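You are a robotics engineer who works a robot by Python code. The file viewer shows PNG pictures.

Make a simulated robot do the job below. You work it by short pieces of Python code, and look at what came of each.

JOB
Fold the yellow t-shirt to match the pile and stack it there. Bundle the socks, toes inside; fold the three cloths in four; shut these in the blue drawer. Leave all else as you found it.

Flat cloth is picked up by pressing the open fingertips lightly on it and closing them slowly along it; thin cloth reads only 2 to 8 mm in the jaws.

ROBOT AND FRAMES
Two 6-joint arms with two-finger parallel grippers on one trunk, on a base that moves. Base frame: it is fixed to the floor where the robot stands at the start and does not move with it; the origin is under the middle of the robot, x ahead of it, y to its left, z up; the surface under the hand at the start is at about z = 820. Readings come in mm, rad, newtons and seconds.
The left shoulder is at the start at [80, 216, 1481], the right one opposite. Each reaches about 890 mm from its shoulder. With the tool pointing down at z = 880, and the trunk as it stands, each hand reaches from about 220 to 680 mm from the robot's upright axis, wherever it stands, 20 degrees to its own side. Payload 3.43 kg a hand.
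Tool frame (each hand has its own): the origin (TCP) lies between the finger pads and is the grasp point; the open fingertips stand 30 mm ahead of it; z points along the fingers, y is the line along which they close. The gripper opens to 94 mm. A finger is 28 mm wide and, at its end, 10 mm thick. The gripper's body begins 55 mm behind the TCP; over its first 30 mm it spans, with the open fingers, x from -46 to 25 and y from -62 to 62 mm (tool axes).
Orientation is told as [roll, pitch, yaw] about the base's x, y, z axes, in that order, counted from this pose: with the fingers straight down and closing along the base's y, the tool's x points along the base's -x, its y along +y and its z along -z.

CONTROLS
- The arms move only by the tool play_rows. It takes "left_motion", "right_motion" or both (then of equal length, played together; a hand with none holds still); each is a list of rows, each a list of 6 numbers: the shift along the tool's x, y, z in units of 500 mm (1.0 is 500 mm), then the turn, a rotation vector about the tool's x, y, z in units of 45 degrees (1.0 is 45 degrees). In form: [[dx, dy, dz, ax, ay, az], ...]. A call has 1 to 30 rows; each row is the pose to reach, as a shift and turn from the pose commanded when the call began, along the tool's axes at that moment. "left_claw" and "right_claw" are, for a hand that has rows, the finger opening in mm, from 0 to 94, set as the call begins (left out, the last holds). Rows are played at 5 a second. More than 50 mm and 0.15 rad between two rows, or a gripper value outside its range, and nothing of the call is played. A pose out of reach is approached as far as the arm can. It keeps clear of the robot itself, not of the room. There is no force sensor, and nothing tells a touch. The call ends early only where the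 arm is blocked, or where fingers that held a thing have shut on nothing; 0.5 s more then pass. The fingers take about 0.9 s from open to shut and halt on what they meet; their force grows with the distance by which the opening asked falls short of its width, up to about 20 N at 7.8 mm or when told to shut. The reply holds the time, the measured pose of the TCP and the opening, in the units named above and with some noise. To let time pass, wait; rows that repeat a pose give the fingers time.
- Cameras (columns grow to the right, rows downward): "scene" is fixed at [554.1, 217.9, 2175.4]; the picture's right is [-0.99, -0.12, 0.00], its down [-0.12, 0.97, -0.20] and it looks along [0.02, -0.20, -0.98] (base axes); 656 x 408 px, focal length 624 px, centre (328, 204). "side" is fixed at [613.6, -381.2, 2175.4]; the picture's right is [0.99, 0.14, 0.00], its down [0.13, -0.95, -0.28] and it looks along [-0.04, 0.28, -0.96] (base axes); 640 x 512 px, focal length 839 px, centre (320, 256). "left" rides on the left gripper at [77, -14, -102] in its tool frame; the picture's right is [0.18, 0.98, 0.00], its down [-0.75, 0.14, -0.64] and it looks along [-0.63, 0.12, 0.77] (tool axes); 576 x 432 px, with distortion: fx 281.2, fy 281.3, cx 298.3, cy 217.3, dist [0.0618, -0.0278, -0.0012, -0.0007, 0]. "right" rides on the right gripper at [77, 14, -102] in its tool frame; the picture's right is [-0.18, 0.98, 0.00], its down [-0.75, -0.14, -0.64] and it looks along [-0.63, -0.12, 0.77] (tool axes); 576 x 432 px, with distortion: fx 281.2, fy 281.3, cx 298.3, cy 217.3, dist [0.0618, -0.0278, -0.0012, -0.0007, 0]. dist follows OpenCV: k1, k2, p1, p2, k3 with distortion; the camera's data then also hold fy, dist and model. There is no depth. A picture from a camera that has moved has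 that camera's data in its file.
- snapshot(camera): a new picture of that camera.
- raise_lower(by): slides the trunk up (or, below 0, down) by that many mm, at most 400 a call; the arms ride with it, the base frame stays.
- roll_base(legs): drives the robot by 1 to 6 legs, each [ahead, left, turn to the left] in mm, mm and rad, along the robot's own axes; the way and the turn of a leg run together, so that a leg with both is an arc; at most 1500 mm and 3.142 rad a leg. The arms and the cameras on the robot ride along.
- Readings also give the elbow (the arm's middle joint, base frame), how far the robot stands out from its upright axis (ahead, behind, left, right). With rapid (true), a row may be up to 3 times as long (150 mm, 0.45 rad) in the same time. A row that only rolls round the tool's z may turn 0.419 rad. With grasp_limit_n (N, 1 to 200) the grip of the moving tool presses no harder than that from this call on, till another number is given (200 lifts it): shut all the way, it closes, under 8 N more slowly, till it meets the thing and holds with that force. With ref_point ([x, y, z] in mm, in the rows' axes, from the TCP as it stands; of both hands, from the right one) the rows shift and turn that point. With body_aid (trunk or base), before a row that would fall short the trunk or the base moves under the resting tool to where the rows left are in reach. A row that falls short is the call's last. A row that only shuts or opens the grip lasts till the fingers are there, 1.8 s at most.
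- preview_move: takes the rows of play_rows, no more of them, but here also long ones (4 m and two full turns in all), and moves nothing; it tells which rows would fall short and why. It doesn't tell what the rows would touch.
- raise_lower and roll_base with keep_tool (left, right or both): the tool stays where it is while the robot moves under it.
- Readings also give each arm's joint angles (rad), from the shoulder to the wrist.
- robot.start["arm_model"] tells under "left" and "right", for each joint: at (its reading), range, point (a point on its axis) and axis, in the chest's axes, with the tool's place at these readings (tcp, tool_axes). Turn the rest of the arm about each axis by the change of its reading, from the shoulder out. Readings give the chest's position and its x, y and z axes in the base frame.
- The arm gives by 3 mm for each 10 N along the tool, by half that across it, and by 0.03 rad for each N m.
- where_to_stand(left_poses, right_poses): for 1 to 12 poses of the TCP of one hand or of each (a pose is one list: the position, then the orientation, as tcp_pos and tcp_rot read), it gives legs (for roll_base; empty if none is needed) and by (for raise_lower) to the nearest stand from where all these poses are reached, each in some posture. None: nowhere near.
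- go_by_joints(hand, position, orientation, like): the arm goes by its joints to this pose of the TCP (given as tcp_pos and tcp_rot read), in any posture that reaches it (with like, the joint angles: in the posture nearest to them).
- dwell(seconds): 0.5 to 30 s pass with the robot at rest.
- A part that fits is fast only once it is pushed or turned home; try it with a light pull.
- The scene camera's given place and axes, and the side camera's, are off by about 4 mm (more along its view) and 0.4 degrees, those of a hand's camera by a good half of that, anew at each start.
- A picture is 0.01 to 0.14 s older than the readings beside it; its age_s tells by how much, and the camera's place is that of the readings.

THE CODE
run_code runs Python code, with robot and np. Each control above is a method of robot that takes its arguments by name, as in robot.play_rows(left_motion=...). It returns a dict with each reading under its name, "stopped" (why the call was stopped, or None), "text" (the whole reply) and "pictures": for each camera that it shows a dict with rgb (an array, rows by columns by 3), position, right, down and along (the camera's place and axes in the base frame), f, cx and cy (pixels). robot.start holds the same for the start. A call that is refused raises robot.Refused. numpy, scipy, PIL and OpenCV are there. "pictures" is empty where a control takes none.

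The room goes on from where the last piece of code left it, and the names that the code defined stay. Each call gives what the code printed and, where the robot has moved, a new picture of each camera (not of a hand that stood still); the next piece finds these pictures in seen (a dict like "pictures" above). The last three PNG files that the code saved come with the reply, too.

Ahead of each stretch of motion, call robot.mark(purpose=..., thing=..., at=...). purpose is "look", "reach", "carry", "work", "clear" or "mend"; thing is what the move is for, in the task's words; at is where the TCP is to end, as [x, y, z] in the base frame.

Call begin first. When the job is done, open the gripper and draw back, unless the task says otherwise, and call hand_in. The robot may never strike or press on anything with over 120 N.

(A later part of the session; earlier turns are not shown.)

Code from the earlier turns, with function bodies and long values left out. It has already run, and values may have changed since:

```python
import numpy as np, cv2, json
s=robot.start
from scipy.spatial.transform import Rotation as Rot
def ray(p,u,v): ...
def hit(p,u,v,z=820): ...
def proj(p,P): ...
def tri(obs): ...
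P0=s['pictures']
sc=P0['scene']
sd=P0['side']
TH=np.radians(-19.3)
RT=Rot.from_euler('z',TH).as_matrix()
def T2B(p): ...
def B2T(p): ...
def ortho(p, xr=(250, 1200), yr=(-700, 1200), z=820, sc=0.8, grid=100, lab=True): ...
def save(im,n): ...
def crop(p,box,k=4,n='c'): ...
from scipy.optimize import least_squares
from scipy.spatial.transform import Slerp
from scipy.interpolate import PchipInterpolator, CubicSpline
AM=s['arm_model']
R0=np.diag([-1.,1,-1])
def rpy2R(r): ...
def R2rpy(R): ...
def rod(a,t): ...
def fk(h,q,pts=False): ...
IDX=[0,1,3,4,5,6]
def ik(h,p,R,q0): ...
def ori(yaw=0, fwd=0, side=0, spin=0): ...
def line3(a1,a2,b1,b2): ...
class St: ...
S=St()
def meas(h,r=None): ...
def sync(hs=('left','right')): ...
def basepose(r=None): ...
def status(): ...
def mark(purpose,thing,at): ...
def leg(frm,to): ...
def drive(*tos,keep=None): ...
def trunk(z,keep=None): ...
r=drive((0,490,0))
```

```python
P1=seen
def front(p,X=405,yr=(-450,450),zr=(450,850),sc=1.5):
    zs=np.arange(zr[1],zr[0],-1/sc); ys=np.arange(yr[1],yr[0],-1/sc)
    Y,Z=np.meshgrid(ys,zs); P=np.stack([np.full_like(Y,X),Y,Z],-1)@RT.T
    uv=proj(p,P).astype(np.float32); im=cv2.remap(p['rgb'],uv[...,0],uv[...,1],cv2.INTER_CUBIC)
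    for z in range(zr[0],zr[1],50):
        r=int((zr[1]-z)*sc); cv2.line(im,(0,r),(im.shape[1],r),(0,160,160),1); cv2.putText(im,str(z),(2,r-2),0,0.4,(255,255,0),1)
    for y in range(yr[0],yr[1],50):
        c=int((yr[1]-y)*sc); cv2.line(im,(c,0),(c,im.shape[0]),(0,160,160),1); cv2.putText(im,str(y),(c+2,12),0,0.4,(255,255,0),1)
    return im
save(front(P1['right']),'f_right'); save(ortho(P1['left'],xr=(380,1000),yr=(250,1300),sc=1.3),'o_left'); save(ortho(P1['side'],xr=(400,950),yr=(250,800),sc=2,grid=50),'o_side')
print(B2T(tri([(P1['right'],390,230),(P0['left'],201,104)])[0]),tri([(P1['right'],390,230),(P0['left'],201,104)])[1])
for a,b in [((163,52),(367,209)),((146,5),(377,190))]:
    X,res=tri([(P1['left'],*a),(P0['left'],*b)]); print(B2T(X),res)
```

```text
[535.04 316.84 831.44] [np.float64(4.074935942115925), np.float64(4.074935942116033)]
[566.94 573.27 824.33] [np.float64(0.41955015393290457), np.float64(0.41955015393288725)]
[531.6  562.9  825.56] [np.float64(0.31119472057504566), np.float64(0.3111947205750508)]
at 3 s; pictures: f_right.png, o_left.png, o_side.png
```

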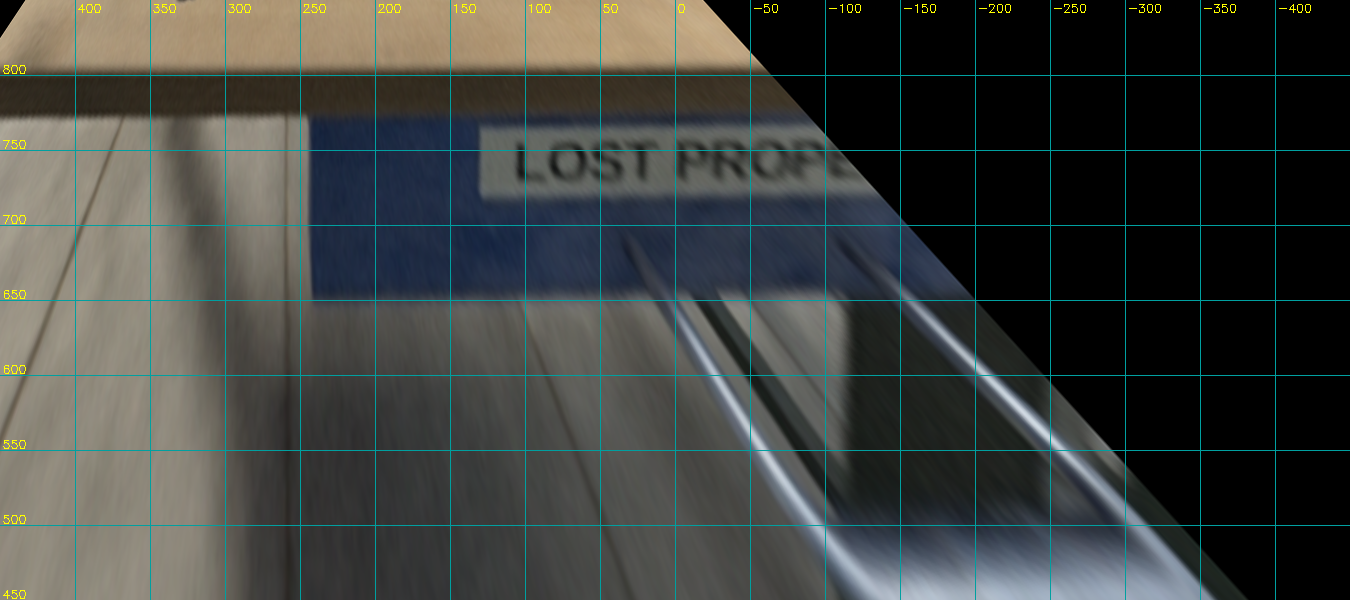

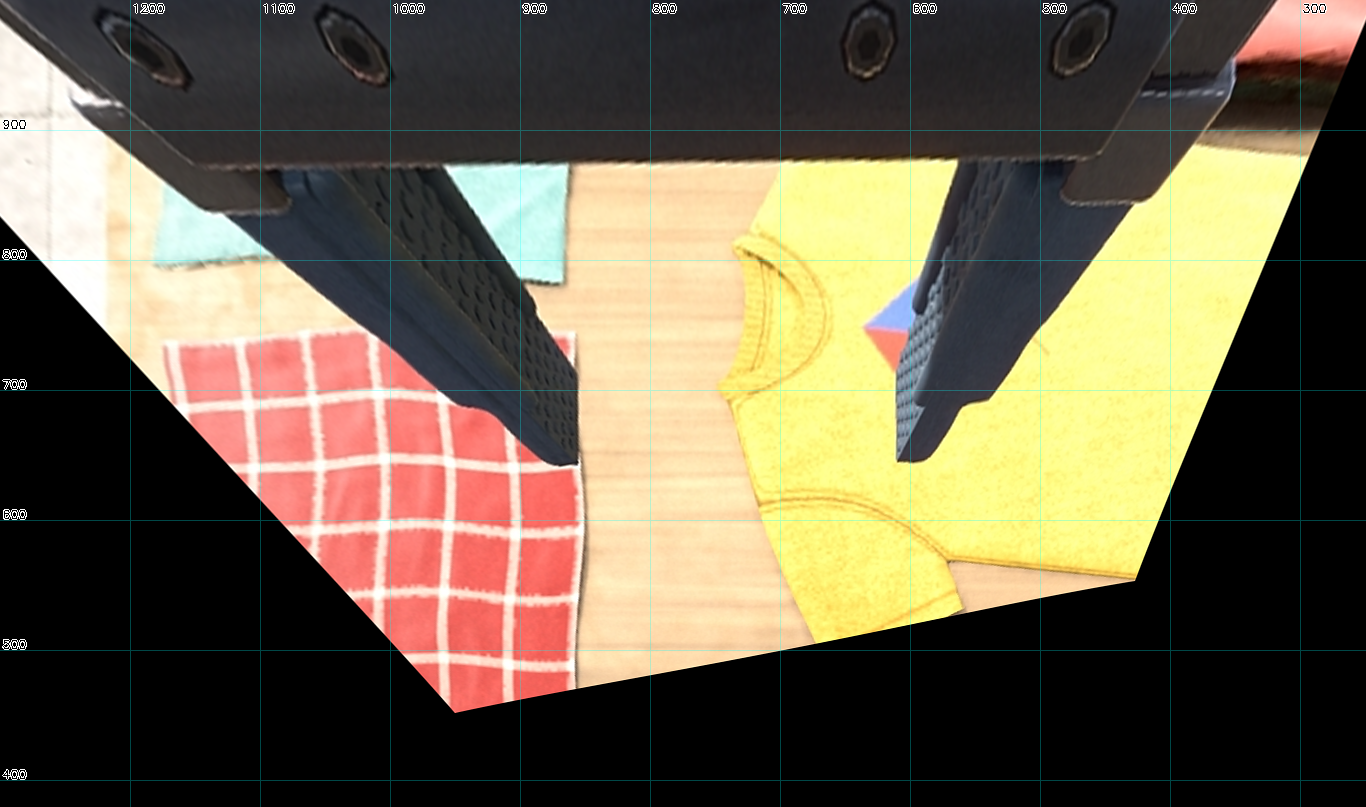

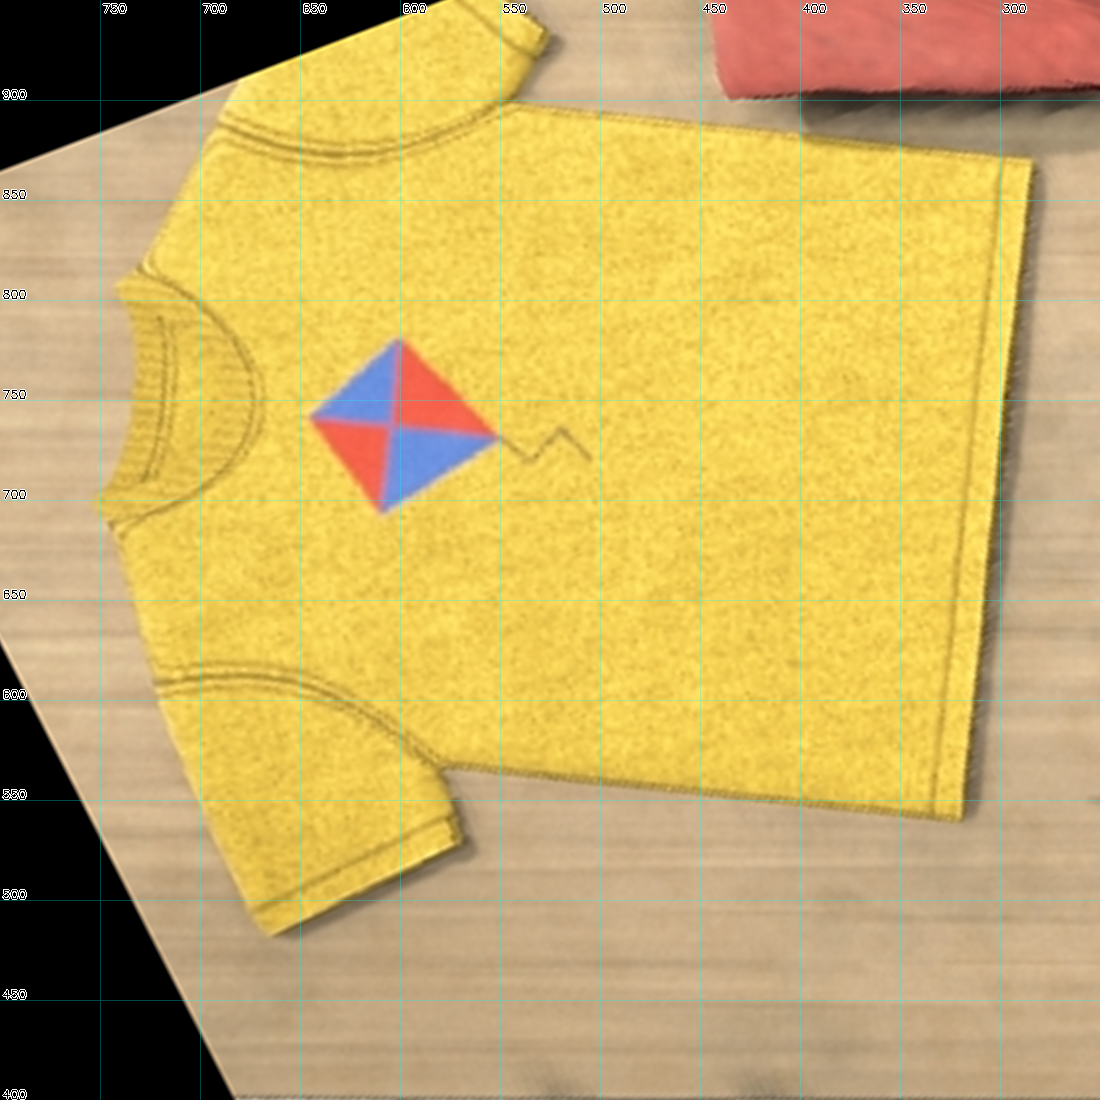

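```python
def tipR(h):
    p,R=S.cmd[h]; return p+30*R[:,2],R
def curve(h,wps,knots=None):
    P=[tipR(h)[0]]+[np.array(w[0],float) for w in wps]; Rs=[tipR(h)[1]]
    for w in wps: Rs.append(w[1] if len(w)>1 and w[1] is not None else Rs[-1])
    P=np.array(P)
    if knots is None:
        d=[max(np.linalg.norm(P[i+1]-P[i]),250*Rot.from_matrix(Rs[i+1]@Rs[i].T).magnitude(),1e-3) for i in range(len(P)-1)]
        knots=np.r_[0,np.cumsum(d)]
    knots=np.array(knots,float); knots=knots/knots[-1]
    f=PchipInterpolator(knots,P); sl=Slerp(knots,Rot.from_matrix(np.array(Rs)))
    return lambda t:(f(np.clip(t,0,1)),sl(np.clip(t,0,1)).as_matrix())
def prof(n,a=0.25):
    t=np.linspace(0,1,n*20+1); v=np.clip(np.minimum(t,1-t)/a,0,1); v=0.12+0.88*np.sin(v*np.pi/2)
    c=np.r_[0,np.cumsum((v[1:]+v[:-1])/2)]; return (c/c[-1])[20::20]
def plan(L=None,Rr=None,v=200,w=0.65,knots=None,n=None):
    cs={h:curve(h,wp,knots) for h,wp in (('left',L),('right',Rr)) if wp}
    for N in ([n] if n else range(1,120)):
        ts=prof(N); out={}; ok=True
        for h,c in cs.items():
            ps=[S.cmd[h]]
            for t in ts:
                p,R=c(t); ps.append((p-30*R[:,2],R))
            dp=max(np.linalg.norm(ps[i+1][0]-ps[i][0]) for i in range(N)); da=max(Rot.from_matrix(ps[i+1][1]@ps[i][1].T).magnitude() for i in range(N))
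            if dp>min(v/5,49) or da>min(w/5,0.147): ok=False
            out[h]=ps[1:]
        if ok or n: return out
    raise Exception('too long')
def chestT(base=None,cz=None):
    b=base or basepose(); return np.array([b[0],b[1],cz or S.r['chest position'][2]]),Rot.from_euler('z',b[2],degrees=True).as_matrix()
def check(pl,base=None,cz=None,q0=None,verbose=True):
    c,Rc=chestT(base,cz); allok=True; Q={}
    for h,ps in pl.items():
        q=np.array(q0[h] if q0 else S.r[h+'_joint angles']); qs=[];es=[]
        for p,R in ps:
            q,e=ik(h,Rc.T@(p-c),Rc.T@R,q); qs.append(q); es.append(e)
        qs=np.array(qs); Q[h]=qs
        if max(es)>1: allok=False
        if verbose: print(h,'n',len(ps),'maxerr %.1f'%max(es),'bad',[i for i,e in enumerate(es) if e>1],'\n   qmin',qs.min(0),'qmax',qs.max(0),'maxstep %.2f'%(np.abs(np.diff(qs,axis=0)).max() if len(qs)>1 else 0))
    return allok,Q
def rows(h,ps):
    p0,Ra=S.cmd[h]
    return [[float(x) for x in np.r_[Ra.T@(p-p0)/500,Rot.from_matrix(Ra.T@R).as_rotvec()/(np.pi/4)]] for p,R in ps]
def play(pl,lc=None,rc=None,quiet=False,**kw):
    N=len(next(iter(pl.values())))
    chunks=int(np.ceil(N/30)); step=int(np.ceil(N/chunks))
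    for i in range(0,N,step):
        a=dict(kw)
        for h,ps in pl.items(): a[h+'_motion']=rows(h,ps[i:i+step])
        if lc is not None and i==0: a['left_claw']=float(lc)
        if rc is not None and i==0: a['right_claw']=float(rc)
        S.r=robot.play_rows(**a); S.log.append(S.r['text'])
        for h,ps in pl.items(): S.cmd[h]=ps[i:i+step][-1]
        if S.r['stopped']:
            print('STOPPED',S.r['text']); break
    if not quiet: status()
    return S.r
def go(L=None,Rr=None,lc=None,rc=None,v=220,w=0.7,knots=None,n=None,quiet=False,force=False,**kw):
    pl=plan(L,Rr,v,w,knots,n); ok,Q=check(pl,verbose=False)
    if not ok and not force:
        check(pl); raise Exception('not reachable')
    return play(pl,lc,rc,quiet,**kw)
def grip(lc=None,rc=None,n=1,quiet=False,**kw):
    pl={h:[S.cmd[h]]*n for h,c in (('left',lc),('right',rc)) if c is not None}
    return play(pl,lc,rc,quiet,**kw)
def d2(a): return np.array([np.cos(np.radians(a)),np.sin(np.radians(a))])
H=np.array([542,314.]); Sl=np.array([484,660.])
gH=H+26*d2(-5.6)+17*d2(84.4); gS=Sl+28*d2(-17)
RH=ori(spin=84.4); RS=ori(spin=-107)
print(gH,gS)
pl=plan([([*gS,865],RS)],[([*gH,865],RH)],w=0.73); check(pl)
mark('reach','yellow t-shirt',[*gS,895])
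r=play(pl,lc=44,rc=44); print(r['text'])
```

```text
[569.53 328.38] [510.78 651.81]
left n 16 maxerr 0.0 bad [] 
   qmin [-0.13  0.23  0.    1.34  0.   -1.98 -1.74] qmax [ 0.01  0.4   0.    1.58  0.   -1.57 -0.05] maxstep 0.13
right n 16 maxerr 0.0 bad [] 
   qmin [-0.1  -0.11  0.    1.07 -0.   -1.82 -1.36] qmax [ 0.1   0.41  0.    1.93  0.   -1.49 -0.13] maxstep 0.10
t 6.4 stopped None base [ -1.2 489.7   0.4] chest z 1480.4
  left tip [510.62 649.42 865.5 ] err [-0.14 -2.34  0.5 ] roterr [-0.11  0.03  0.19] w 44.4 q [-0.13  0.23  0.    1.34  0.   -1.58 -1.74]
  right tip [569.01 325.83 864.7 ] err [-0.53 -2.61 -0.3 ] roterr [ 0.11 -0.01  0.1 ] w 44.4 q [-0.1   0.41  0.    1.07  0.   -1.49 -1.36]
clock: 6.4
left_tcp_pos: [696.6, 444.2, 895.5]
left_tcp_rot: [0.0, -0.002, -2.201]
left_grip_width: 44.4
left_joint angles: [-0.127, 0.234, 0.0, 1.342, 0.002, -1.576, -1.744]
left_elbow: [412.0, 585.0, 1137.0]
right_tcp_pos: [644.7, 119.4, 894.7]
right_tcp_rot: [0.0, -0.002, 1.138]
right_grip_width: 44.4
right_joint angles: [-0.103, 0.414, 0.0, 1.073, 0.002, -1.487, -1.365]
right_elbow: [339.0, 190.0, 1164.0]
left joints allow a turn about the tool's z of: [1.222, -4.712]
right joints allow a turn about the tool's z of: [4.363, -1.571]
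trunk travel left (down, up): [-812.0, 28.0]
robot x, y, heading: [160.7, 462.6, -0.33]
stands out: [620.0, 350.0, 370.0, 360.0]
chest position: [158.8, 459.7, 1480.4]
chest axes: [[0.9459, -0.3245, -0.0001], [0.3245, 0.9459, 0.0001], [0.0001, -0.0001, 1.0]]
at 6 s; pictures: scene, right, left, side
```

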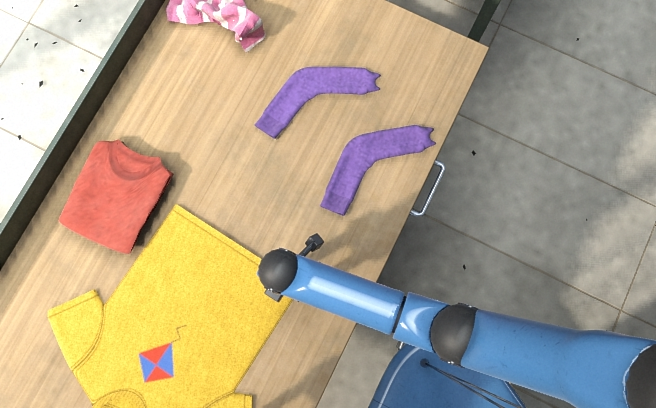

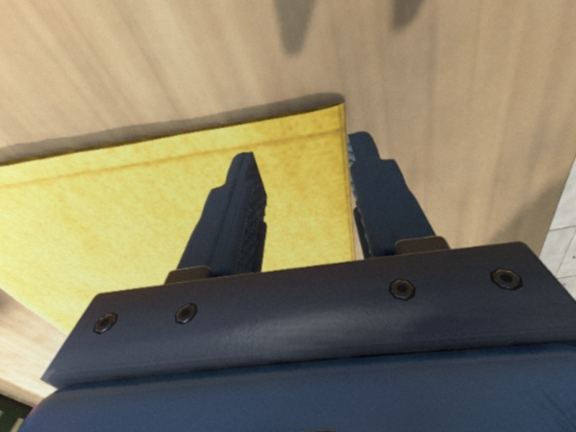

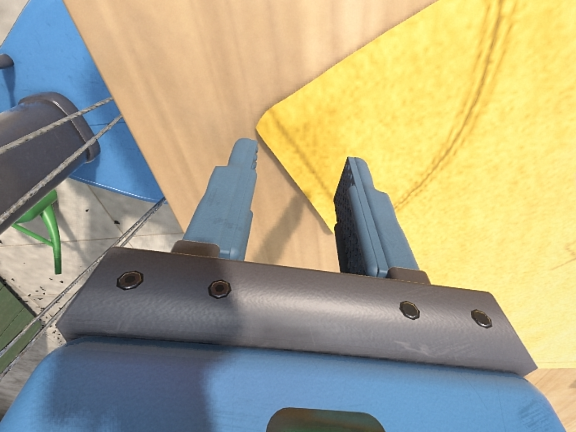

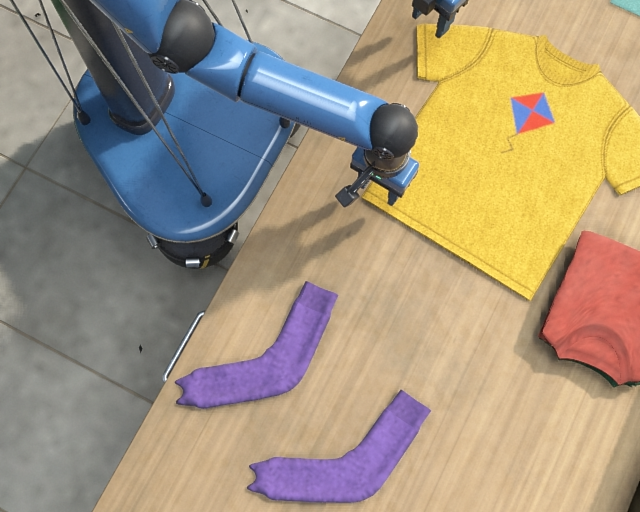

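```python
sync(); P2=seen
def foot(im,h,xr,yr,sc,w=None,pose=None):
    p,R=pose or tipR(h); w=w if w is not None else S.r[h+'_grip_width']
    for sgn in (1,-1):
        c=[p+R@np.array([a,sgn*(w/2+b),0]) for a,b in ((-14,0),(14,0),(14,10),(-14,10))]
        cv2.polylines(im,[np.int32([[(yr[1]-q[1])*sc,(xr[1]-q[0])*sc] for q in c])],True,(255,0,0),1)
    return im
def local(h,z=823,rad=80,pic=None,w=None,c=None,sc=3.5):
    p=tipR(h)[0] if c is None else c; xr=(int(p[0])-rad,int(p[0])+rad); yr=(int(p[1])-rad,int(p[1])+rad)
    return foot(ortho(pic or S.r['pictures'].get(h) or seen[h],xr,yr,z,sc,20),h,xr,yr,sc,w)
def hs(*ims):
    m=max(i.shape[0] for i in ims); return np.hstack([np.pad(i,((0,m-i.shape[0]),(0,6),(0,0))) for i in ims])
save(hs(local('left',pic=seen['left']),local('right',pic=seen['right'])),'loc')
for obs in ([(P2['right'],344,103),(P0['left'],201,104)],[(P2['right'],344,103),(P1['right'],390,230)],[(P2['left'],257,128),(P0['left'],452,191)]):
    X,res=tri(obs); print(B2T(X),res)
# table height from the wood grain, hand pictures at two heights
def ncc_z(pa,pb,xr,yr,zs):
    out=[]
    for z in zs:
        a,b=[cv2.cvtColor(ortho(p,xr,yr,z,1.5,0),cv2.COLOR_RGB2GRAY).astype(np.float32) for p in (pa,pb)]
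        a=cv2.GaussianBlur(a,(0,0),1.5)-cv2.GaussianBlur(a,(0,0),10); b=cv2.GaussianBlur(b,(0,0),1.5)-cv2.GaussianBlur(b,(0,0),10)
        out.append((a*b).sum()/np.sqrt((a*a).sum()*(b*b).sum()))
    return np.array(out)
zs=np.arange(812,832,1.0); print(zs); print(ncc_z(P2['left'],P1['left'],(545,600),(660,720),zs)); print(ncc_z(P2['left'],P0['left'],(395,460),(620,720),zs)); print(ncc_z(P2['right'],P0['left'],(480,600),(240,300),zs))
```

```text
[537.8  312.68 830.01] [np.float64(1.0951526291419331), np.float64(1.0951526291419367)]
[536.96 317.74 824.21] [np.float64(3.6158614125078135), np.float64(3.6158614125079485)]
[483.62 656.93 822.47] [np.float64(1.0065556412094638), np.float64(1.0065556412095868)]
[812. 813. 814. 815. 816. 817. 818. 819. 820. 821. 822. 823. 824. 825. 826. 827. 828. 829. 830. 831.]
[0.1  0.1  0.11 0.12 0.12 0.13 0.14 0.14 0.15 0.15 0.15 0.15 0.15 0.15 0.15 0.15 0.15 0.15 0.15 0.14]
[-0.42 -0.45 -0.44 -0.38 -0.25 -0.06  0.15  0.36  0.51  0.58  0.57  0.52  0.43  0.33  0.24  0.16  0.09  0.03 -0.01 -0.04]
[0.02 0.02 0.02 0.02 0.02 0.02 0.01 0.01 0.01 0.02 0.02 0.03 0.04 0.05 0.06 0.07 0.08 0.08 0.09 0.09]
at 6 s; pictures: loc.png
```

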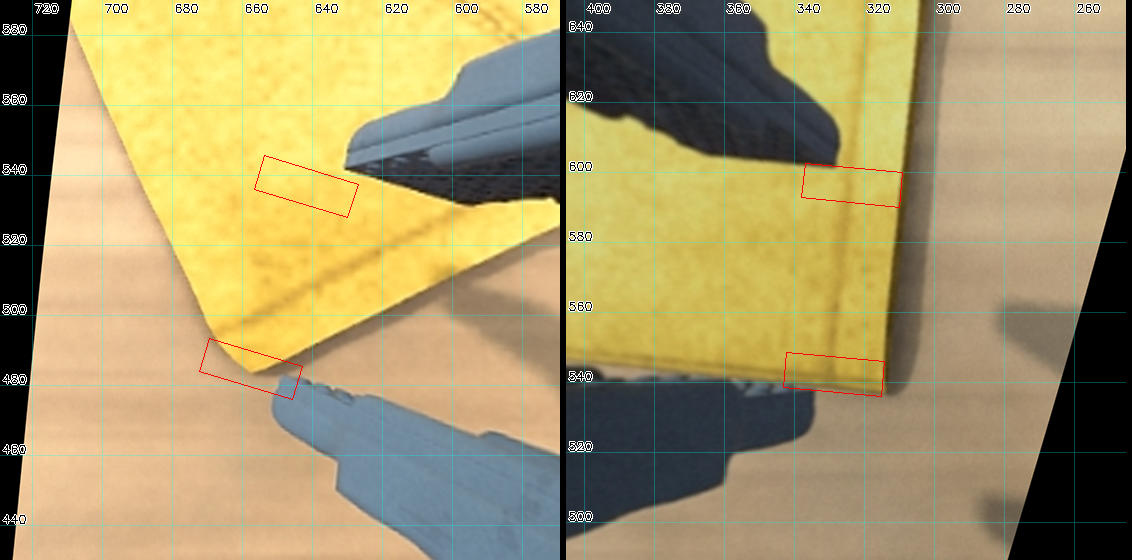

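```python
gH=np.array([566,330.]); gS=np.array([511.5,652.])
mark('reach','yellow t-shirt',[*gS,851])
r=go([([*gS,821],RS)],[([*gH,821],RH)],v=70)
```

```text
t 8.1 stopped None base [ -1.3 489.8   0.4] chest z 1480.4
  left tip [511.97 651.94 823.1 ] err [ 0.3  -0.11  2.1 ] roterr [ 0.08 -0.32 -0.09] w 44.4 q [-0.12  0.26  0.    1.17 -0.   -1.42 -1.75]
  right tip [566.5  330.08 822.5 ] err [0.35 0.03 1.5 ] roterr [ 0.09 -0.3  -0.01] w 44.4 q [-0.11  0.45  0.    0.88  0.   -1.32 -1.35]
at 8 s; pictures: scene, right, left, side
```

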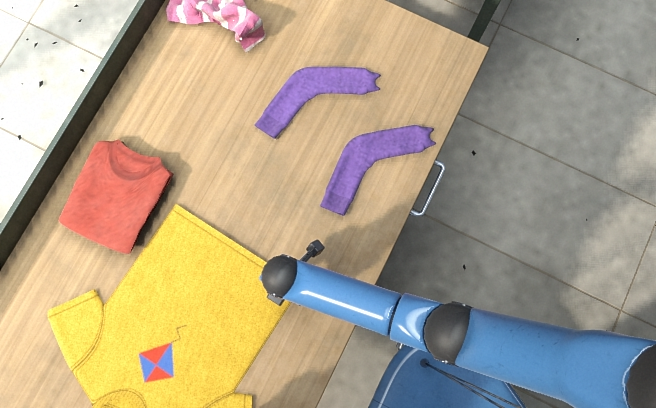

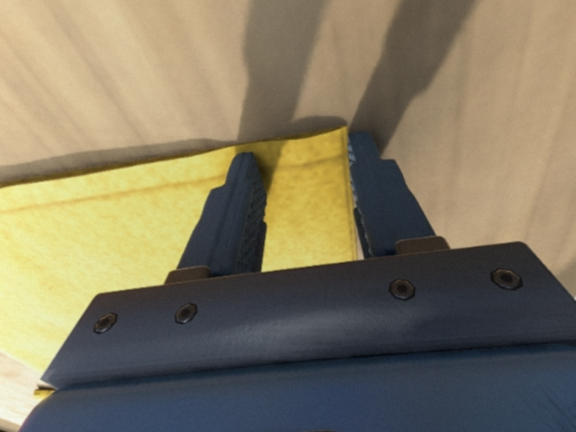

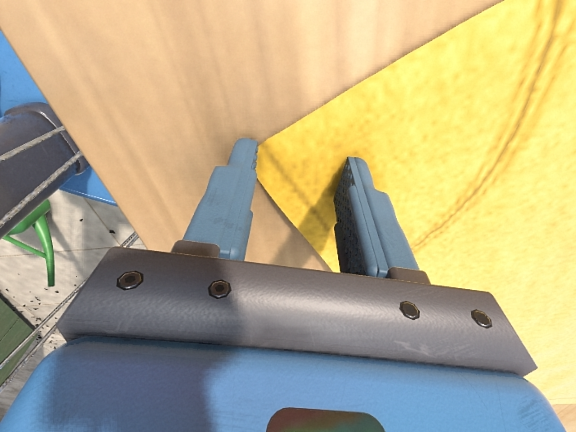

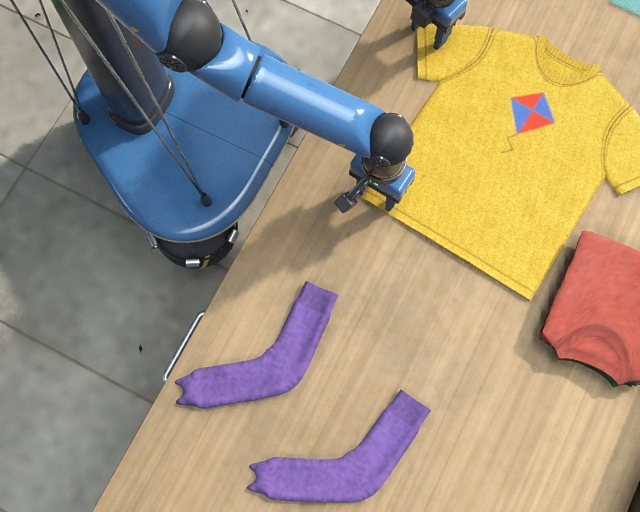

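```python
mark('work','yellow t-shirt',[*gS,851])
r=grip(0,0,n=1,grasp_limit_n=7); print(r['text'])
```

```text
t 11.6 stopped None base [ -1.2 489.7   0.4] chest z 1480.4
  left tip [511.68 652.15 823.1 ] err [0.01 0.11 2.1 ] roterr [ 0.08 -0.32 -0.21] w 4.4 q [-0.12  0.26  0.    1.17 -0.   -1.42 -1.75]
  right tip [566.52 330.3  822.8 ] err [0.53 0.42 1.8 ] roterr [-0.23  0.02 -0.41] w 4.0 q [-0.12  0.46  0.    0.87 -0.   -1.32 -1.34]
clock: 11.6
left_tcp_pos: [698.3, 446.4, 853.1]
left_tcp_rot: [0.005, 0.003, -2.208]
left_grip_width: 4.4
left_joint angles: [-0.122, 0.257, 0.0, 1.171, -0.002, -1.424, -1.754]
left_elbow: [419.0, 582.0, 1140.0]
right_tcp_pos: [643.9, 124.6, 852.8]
right_tcp_rot: [0.0, 0.004, 1.129]
right_grip_width: 4.0
right_joint angles: [-0.115, 0.456, 0.0, 0.869, -0.003, -1.325, -1.344]
right_elbow: [352.0, 189.0, 1171.0]
left joints allow a turn about the tool's z of: [1.222, -4.712]
right joints allow a turn about the tool's z of: [4.363, -1.571]
trunk travel left (down, up): [-812.0, 28.0]
robot x, y, heading: [160.7, 462.6, -0.33]
stands out: [620.0, 350.0, 370.0, 360.0]
chest position: [158.2, 460.0, 1480.4]
chest axes: [[0.9459, -0.3245, 0.0004], [0.3245, 0.9459, 0.0], [-0.0004, 0.0001, 1.0]]
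at 12 s; pictures: scene, right, left, side
```

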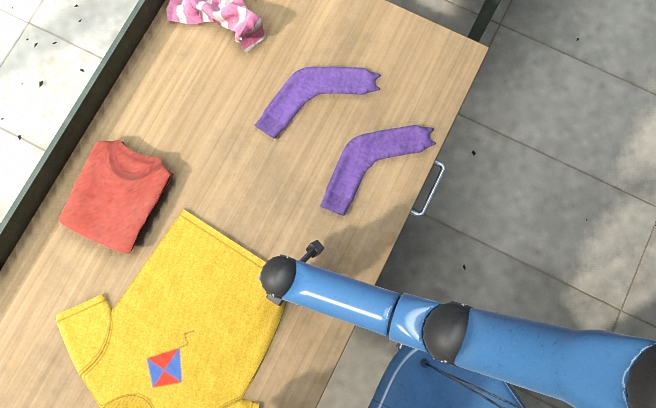

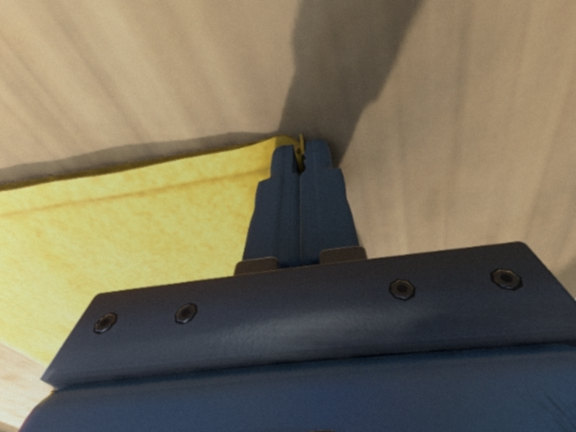

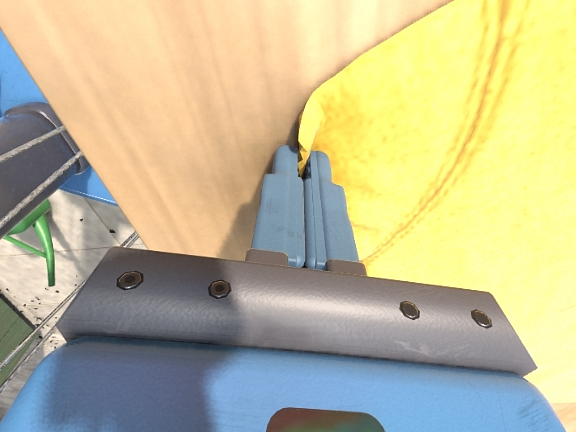

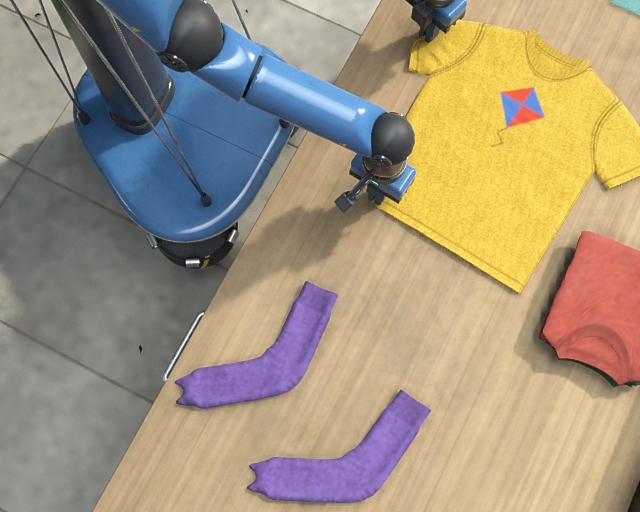

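```python
def pair(pr,phi,yaw,du=313,dv=86):
    u=np.r_[d2(90+yaw),0]; v=np.r_[d2(yaw),0]
    return np.array(pr)+du*u+dv*(-np.cos(np.radians(phi))*v+np.sin(np.radians(phi))*np.array([0,0,1.]))
Lw=[];Rw=[]
for x,z,phi,yaw,fw in [(555,850,25,-5,8),(530,920,55,-3.5,28),(495,1020,75,-2,55),(468,1120,86,-0.5,78),(455,1212,90,0,95)]:
    pr=[x,328,z]; Rw.append((pr,ori(fwd=fw*0.85,spin=90+yaw))); Lw.append((pair(pr,phi,yaw),ori(fwd=fw,spin=-101.4+yaw)))
pl=plan(Lw,Rw,v=230,w=0.7,knots=[0,45,130,240,340,430]); ok,Q=check(pl)
print([round(np.linalg.norm((a[0]+30*a[1][:,2])-(b[0]+30*b[1][:,2]))) for a,b in zip(pl['left'],pl['right'])])
if ok:
    mark('work','yellow t-shirt',pl['left'][-1][0]); r=play(pl,lc=0,rc=0,grasp_limit_n=200)
```

```text
left n 16 maxerr 7.8 bad [13, 14, 15] 
   qmin [-0.44 -0.48  0.    1.26 -0.87 -1.53 -1.74] qmax [-0.14  0.22  0.    2.57 -0.   -0.58 -1.04] maxstep 0.20
right n 16 maxerr 0.0 bad [] 
   qmin [-0.35 -0.53  0.    0.95 -0.57 -1.38 -1.36] qmax [-0.11  0.41  0.    2.54 -0.   -0.69 -1.05] maxstep 0.20
[326, 325, 324, 324, 324, 325, 325, 325, 325, 325, 325, 325, 325, 325, 325, 325]
at 12 s; pictures: none, as the robot has not moved
```

```python
Lw=[];Rw=[]
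for x,z,phi,yaw,fw in [(556,850,25,-5,8),(533,920,55,-3.5,27),(502,1020,75,-2,52),(480,1120,86,-0.5,73),(470,1212,90,0,87)]:
    pr=[x,328,z]; Rw.append((pr,ori(fwd=fw*0.85,spin=90+yaw))); Lw.append((pair(pr,phi,yaw),ori(fwd=fw,spin=-101.4+yaw)))
pl=plan(Lw,Rw,v=210,w=0.62,knots=[0,45,130,240,340,430]); ok,Q=check(pl)
if ok:
    mark('work','yellow t-shirt',pl['left'][-1][0]); r=play(pl,lc=0,rc=0,grasp_limit_n=200)
```

```text
left n 17 maxerr 20.8 bad [13, 14, 15, 16] 
   qmin [-0.42 -0.38  0.    1.25 -0.68 -1.53 -1.74] qmax [-0.13  0.23  0.    2.57 -0.   -0.74 -1.24] maxstep 0.18
right n 17 maxerr 0.5 bad [] 
   qmin [-0.31 -0.42  0.    0.95 -0.39 -1.38 -1.36] qmax [-0.11  0.41  0.    2.57 -0.   -0.91 -1.23] maxstep 0.19
at 12 s; pictures: none, as the robot has not moved
```

```python
Lw=[];Rw=[]
for x,z,phi,yaw,fw in [(556,850,25,-5,8),(535,920,55,-3.5,29),(505,1020,75,-2,57),(482,1120,86,-0.5,83),(470,1212,90,0,103)]:
    pr=[x,328,z]; Rw.append((pr,ori(fwd=fw*0.85,spin=90+yaw))); Lw.append((pair(pr,phi,yaw),ori(fwd=fw,spin=-101.4+yaw)))
pl=plan(Lw,Rw,v=230,w=0.68,knots=[0,45,130,240,340,430]); ok,Q=check(pl)
if ok:
    mark('work','yellow t-shirt',pl['left'][-1][0]); r=play(pl,lc=0,rc=0,grasp_limit_n=200)
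```

```text
left n 18 maxerr 0.0 bad [] 
   qmin [-0.39 -0.46  0.    1.24 -1.07 -1.53 -1.74] qmax [-0.13  0.23  0.    2.48 -0.   -0.42 -0.83] maxstep 0.18
right n 18 maxerr 0.0 bad [] 
   qmin [-0.32 -0.52  0.    0.94 -0.72 -1.38 -1.36] qmax [-0.11  0.42  0.    2.44 -0.   -0.51 -0.9 ] maxstep 0.18
t 16.0 stopped None base [ -1.2 489.7   0.4] chest z 1480.4
  left tip [ 469.65  639.22 1298.17] err [-0.35 -1.6   0.15] roterr [ 0.3  -0.04 -0.28] w 3.6 q [-0.37 -0.46  0.    2.48 -1.03 -0.4  -0.86]
  right tip [ 469.65  328.38 1212.13] err [-0.35  0.37  0.22] roterr [-0.    0.17  0.  ] w 4.0 q [-0.34 -0.51  0.    2.44 -0.75 -0.53 -0.88]
at 16 s; pictures: scene, right, left, side
```

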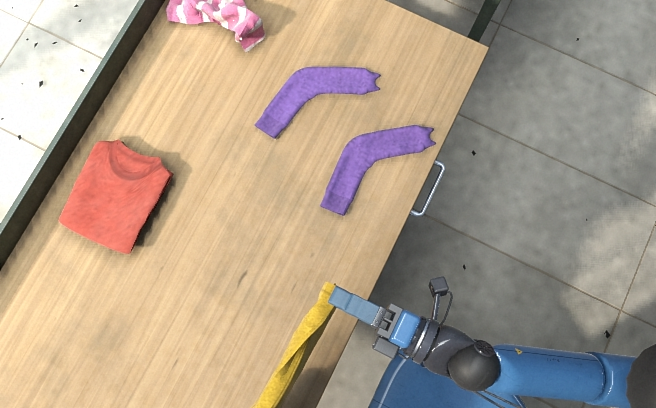

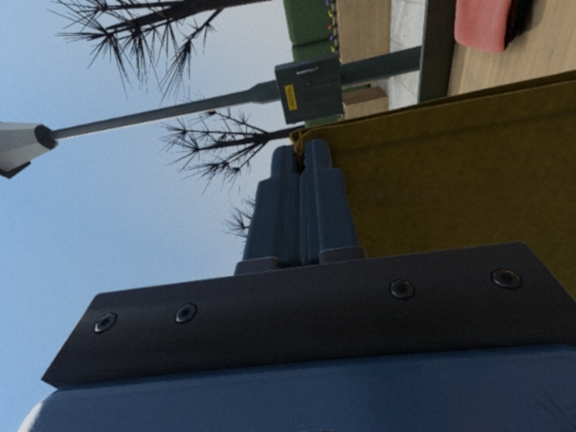

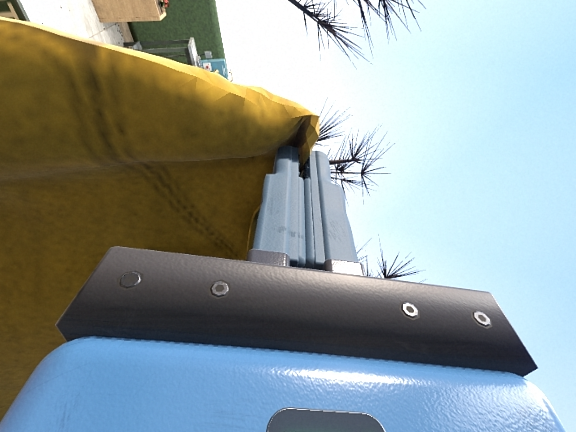

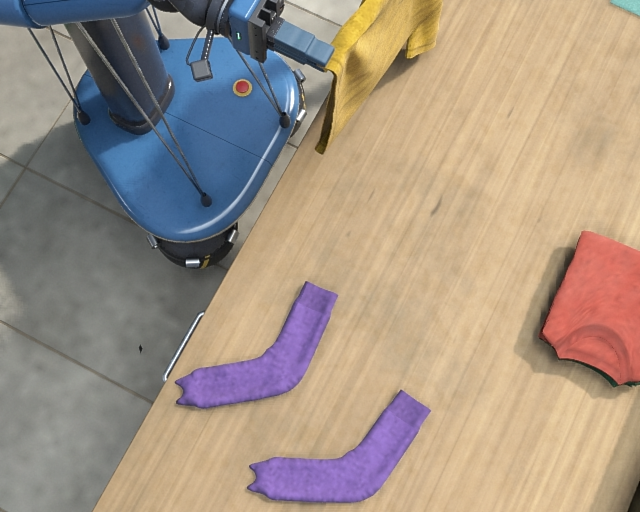

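```python
BG={k:seen[k] for k in ('scene','side')}
Lw=[];Rw=[]
for x,z,phi,fwr,fwl in [(535,1185,90,80,95),(640,1075,90,62,72),(765,940,90,42,48)]:
    pr=[x,328,z]; Rw.append((pr,ori(fwd=fwr,spin=90))); Lw.append((pair(pr,phi,0),ori(fwd=fwl,spin=-101.4)))
pl=plan(Lw,Rw,v=170,w=0.6,knots=[0,70,220,400]); ok,Q=check(pl)
if ok:
    mark('work','yellow t-shirt',pl['left'][-1][0]); r=play(pl)
    for k in ('scene','side'): save(ortho(robot.snapshot(camera=k)['pictures'][k],xr=(380,1120),yr=(180,900),z=823,sc=1.2,grid=50),'o_'+k)
```

```text
left n 15 maxerr 0.0 bad [] 
   qmin [-0.37 -0.42  0.    1.24 -0.97 -0.9  -1.61] qmax [-0.13  0.47  0.    2.47 -0.12 -0.43 -0.92] maxstep 0.16
right n 15 maxerr 0.0 bad [] 
   qmin [-0.31 -0.48  0.    0.9  -0.65 -0.84 -1.42] qmax [-0.09  0.55  0.    2.43 -0.1  -0.53 -0.97] maxstep 0.18
t 20.1 stopped None base [ -1.3 489.8   0.4] chest z 1480.4
  left tip [ 764.37  640.29 1026.45] err [-0.74 -0.69  0.33] roterr [ 0.11 -0.31 -0.17] w 3.2 q [-0.13  0.47  0.    1.25 -0.12 -0.88 -1.62]
  right tip [764.91 327.9  940.09] err [-0.17 -0.02  0.01] roterr [-0.11 -0.23 -0.11] w 4.0 q [-0.1   0.55  0.    0.9  -0.12 -0.71 -1.4 ]
at 20 s; pictures: scene, right, left, side, o_scene.png, o_side.png
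```

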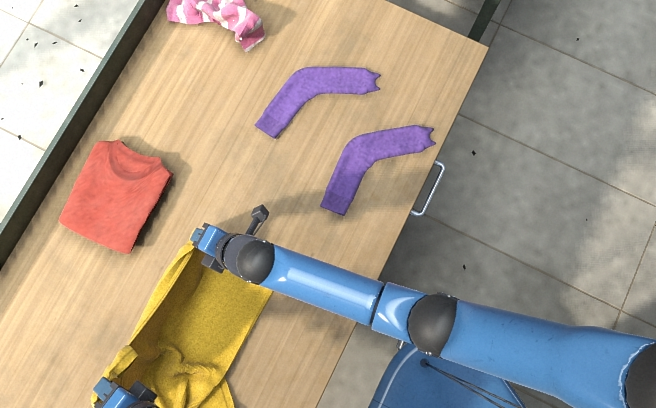

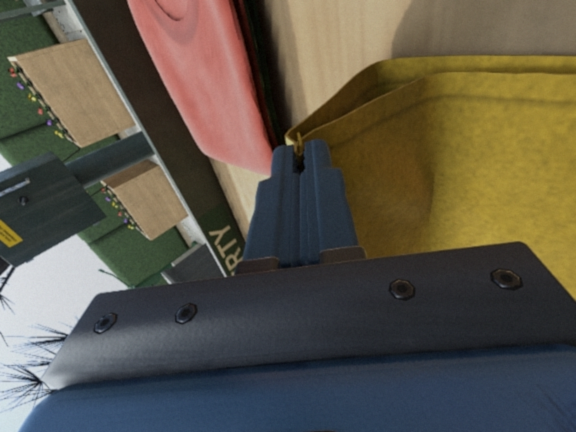

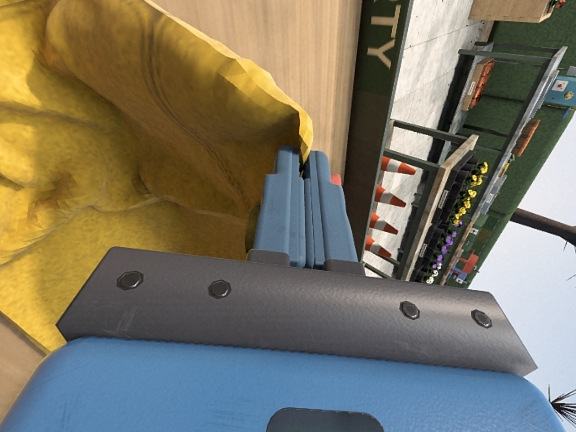

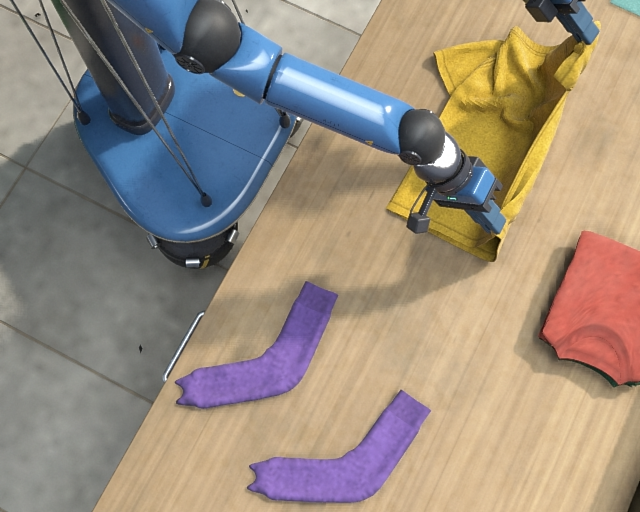

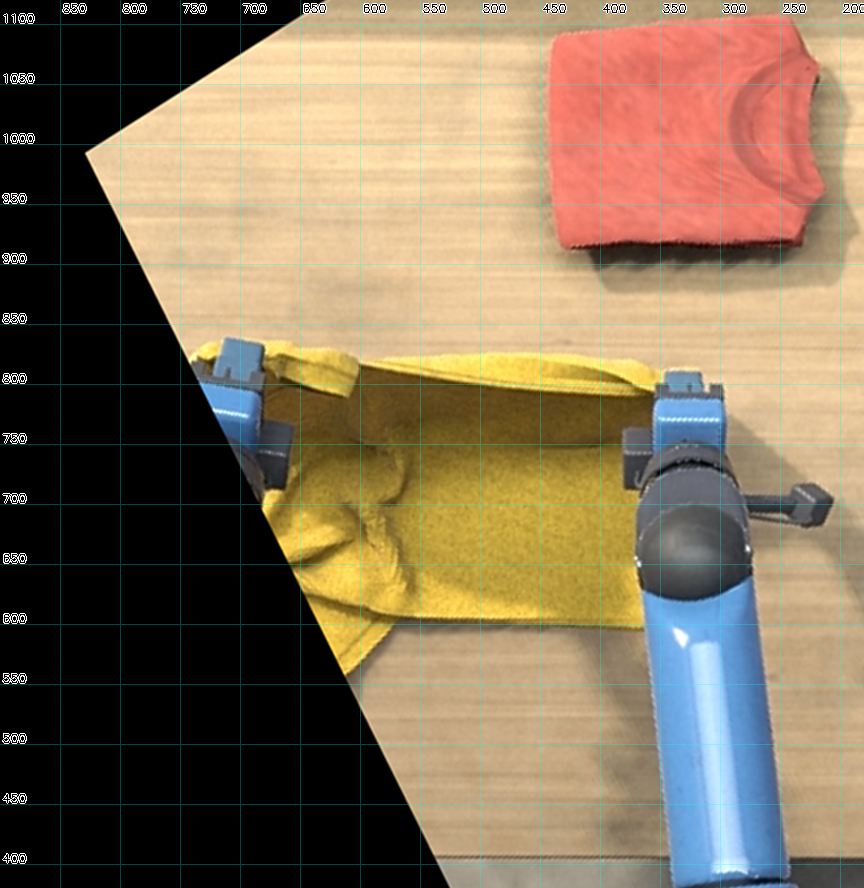

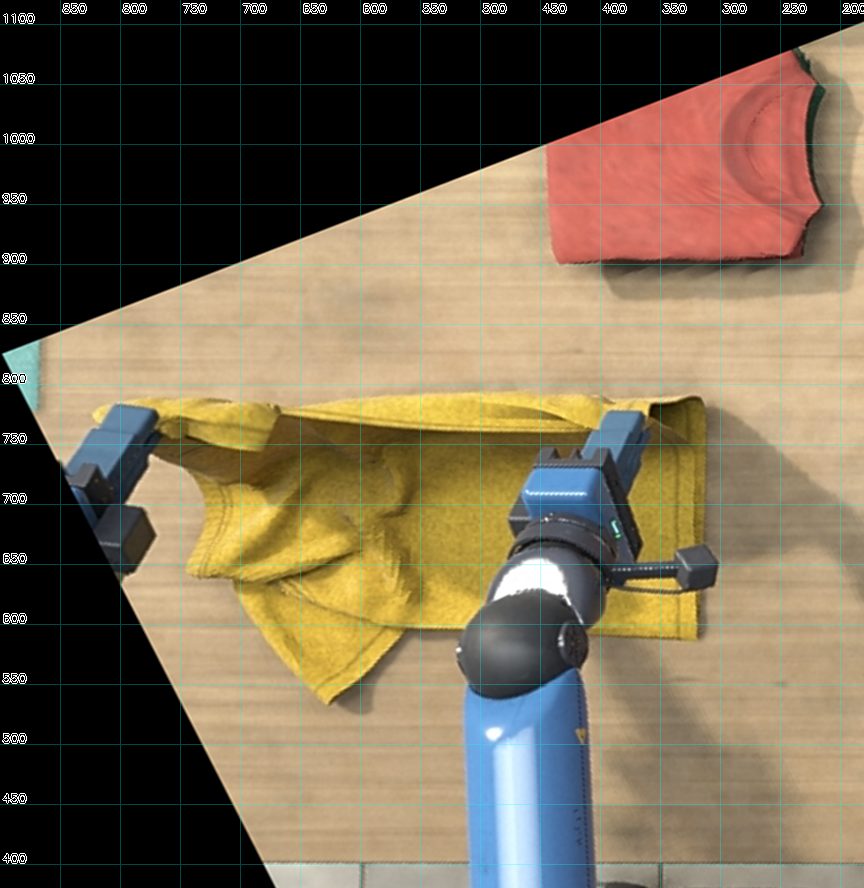

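```python
def settle_sync():
    # take the sway of the trunk out of the readings
    r=S.r; A=np.array(r['chest axes']).T; c=np.array(r['chest position']); x,y,_=r['robot x, y, heading']
    a=np.arctan2(A[1,0],A[0,0]); A0=Rot.from_euler('z',a).as_matrix(); c0=c-(A[:,2]-np.array([0,0,1.]))*c[2]*np.array([1,1,0])
    for h in ('left','right'):
        p=np.array(r[h+'_tcp_pos']); R=rpy2R(r[h+'_tcp_rot'])
        S.cmd[h]=(B2T(A0@A.T@(p-c)+c0),RT.T@A0@A.T@R)
def drive(*tos,keep=None):
    f=basepose(); legs=[]
    for t in tos: legs.append(leg(f,t)); f=t
    kw={'keep_tool':keep} if keep else {}
    S.r=robot.roll_base(legs=legs,**kw); settle_sync(); status(); return S.r
def trunk(z,keep=None):
    kw={'keep_tool':keep} if keep else {}
    S.r=robot.raise_lower(by=float(z-S.r['chest position'][2]),**kw); settle_sync(); status(); return S.r
print(check({h:[S.cmd[h]] for h in S.cmd},base=(225,490,0),cz=1415)[0])
print(check({'left':[(np.array([980,645,845.])-30*ori(fwd=42,spin=-101.4)[:,2],ori(fwd=42,spin=-101.4))]},base=(225,490,0),cz=1415)[0])
mark('work','yellow t-shirt',S.cmd['left'][0])
r=drive((225,490,0),keep='both'); print(r['text'][:300])
if not r['stopped']: r=trunk(1415,keep='both')
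```

```text
left n 1 maxerr 0.0 bad [] 
   qmin [-0.22 -0.1   0.    2.21 -0.17 -1.29 -1.57] qmax [-0.22 -0.1   0.    2.21 -0.17 -1.29 -1.57] maxstep 0.00
right n 1 maxerr 0.0 bad [] 
   qmin [-0.18 -0.12  0.    2.   -0.13 -1.17 -1.39] qmax [-0.18 -0.12  0.    2.   -0.13 -1.17 -1.39] maxstep 0.00
True
left n 1 maxerr 0.0 bad [] 
   qmin [-0.12  0.54  0.    0.81 -0.13 -0.63 -1.58] qmax [-0.12  0.54  0.    0.81 -0.13 -0.63 -1.58] maxstep 0.00
True
t 25.8 stopped None base [226.5 489.4  -0.1] chest z 1480.4
  left tip [ 765.29  638.86 1026.42] err [-0.1   0.29  0.01] roterr [-0.02 -0.01  0.  ] w 3.2 q [-0.21 -0.16  0.    2.05 -0.18 -1.08 -1.54]
  right tip [765.09 326.8  940.29] err [-0.09  0.26  0.1 ] roterr [-0.02 -0.01  0.  ] w 4.0 q [-0.19 -0.13  0.    1.81 -0.15 -0.96 -1.34]
clock: 25.8
left_tcp_pos: [912.4, 357.4, 1046.5]
left_tcp_rot: [0.827, 0.152, -2.047]
left_grip_width: 3.2
left_joint angles: [-0.215, -0.157, 0.0, 2.054, -0.182, -1.079, -1.545]
left_elbow: [503.0, 572.0, 1117.0]
right_tcp_pos: [811.1, 62.3, 962.5]
right_tcp_rot: [-0.737, 0.002, 1.232]
right_grip_w
t 27.5 stopped None base [226.5 489.4  -0.1] chest z 1415.5
  left tip [ 765.8   638.29 1027.22] err [ 0.21 -0.04 -0.11] roterr [ 0.    0.01 -0.  ] w 3.2 q [-0.21 -0.1   0.    2.21 -0.17 -1.29 -1.58]
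  right tip [765.53 326.74 940.69] err [ 0.19 -0.04 -0.12] roterr [ 0.    0.01 -0.  ] w 4.0 q [-0.19 -0.12  0.    2.   -0.14 -1.16 -1.38]
at 28 s; pictures: scene, side
```

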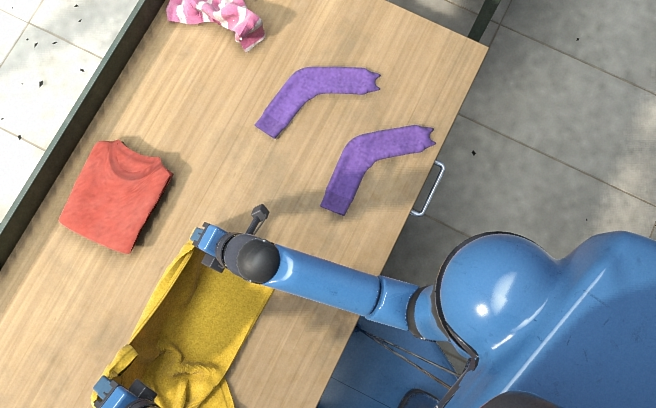

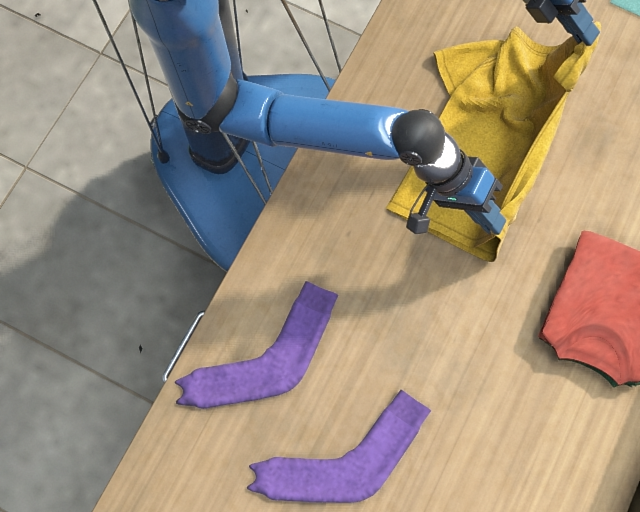

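```python
def look(xr=(380,1120),yr=(180,900),z=823,sc=1.2,cams=('scene','side'),grid=50):
    ims=[]
    for k in cams:
        p=robot.snapshot(camera=k)['pictures'][k]; ims.append(ortho(p,xr=xr,yr=yr,z=z,sc=sc,grid=grid)); PIC[k]=p
    save(hs(*ims),'look')
PIC={}
Lw=[([880,641,935],ori(fwd=44,spin=-101.4)),([978,643,848],ori(fwd=42,spin=-101.4))]
Rw=[([822,327,892],ori(fwd=33,spin=90)),([872,327,848],ori(fwd=25,spin=90))]
mark('work','yellow t-shirt',[958,643,870])
r=go(Lw,Rw,v=150,knots=[0,1,1.9]); look(sc=1.1)
```

```text
t 30.8 stopped None base [226.5 489.4  -0.1] chest z 1415.6
  left tip [977.92 643.17 846.95] err [-0.13  0.32 -1.09] roterr [-0.23 -0.13 -0.17] w 3.2 q [-0.11  0.53  0.    0.84 -0.12 -0.64 -1.59]
  right tip [872.01 326.75 847.66] err [-0.09 -0.36 -0.39] roterr [ 0.23 -0.21  0.  ] w 3.6 q [-0.12  0.33  0.    1.28 -0.05 -1.18 -1.44]
at 31 s; pictures: scene, right, left, side, look.png
```

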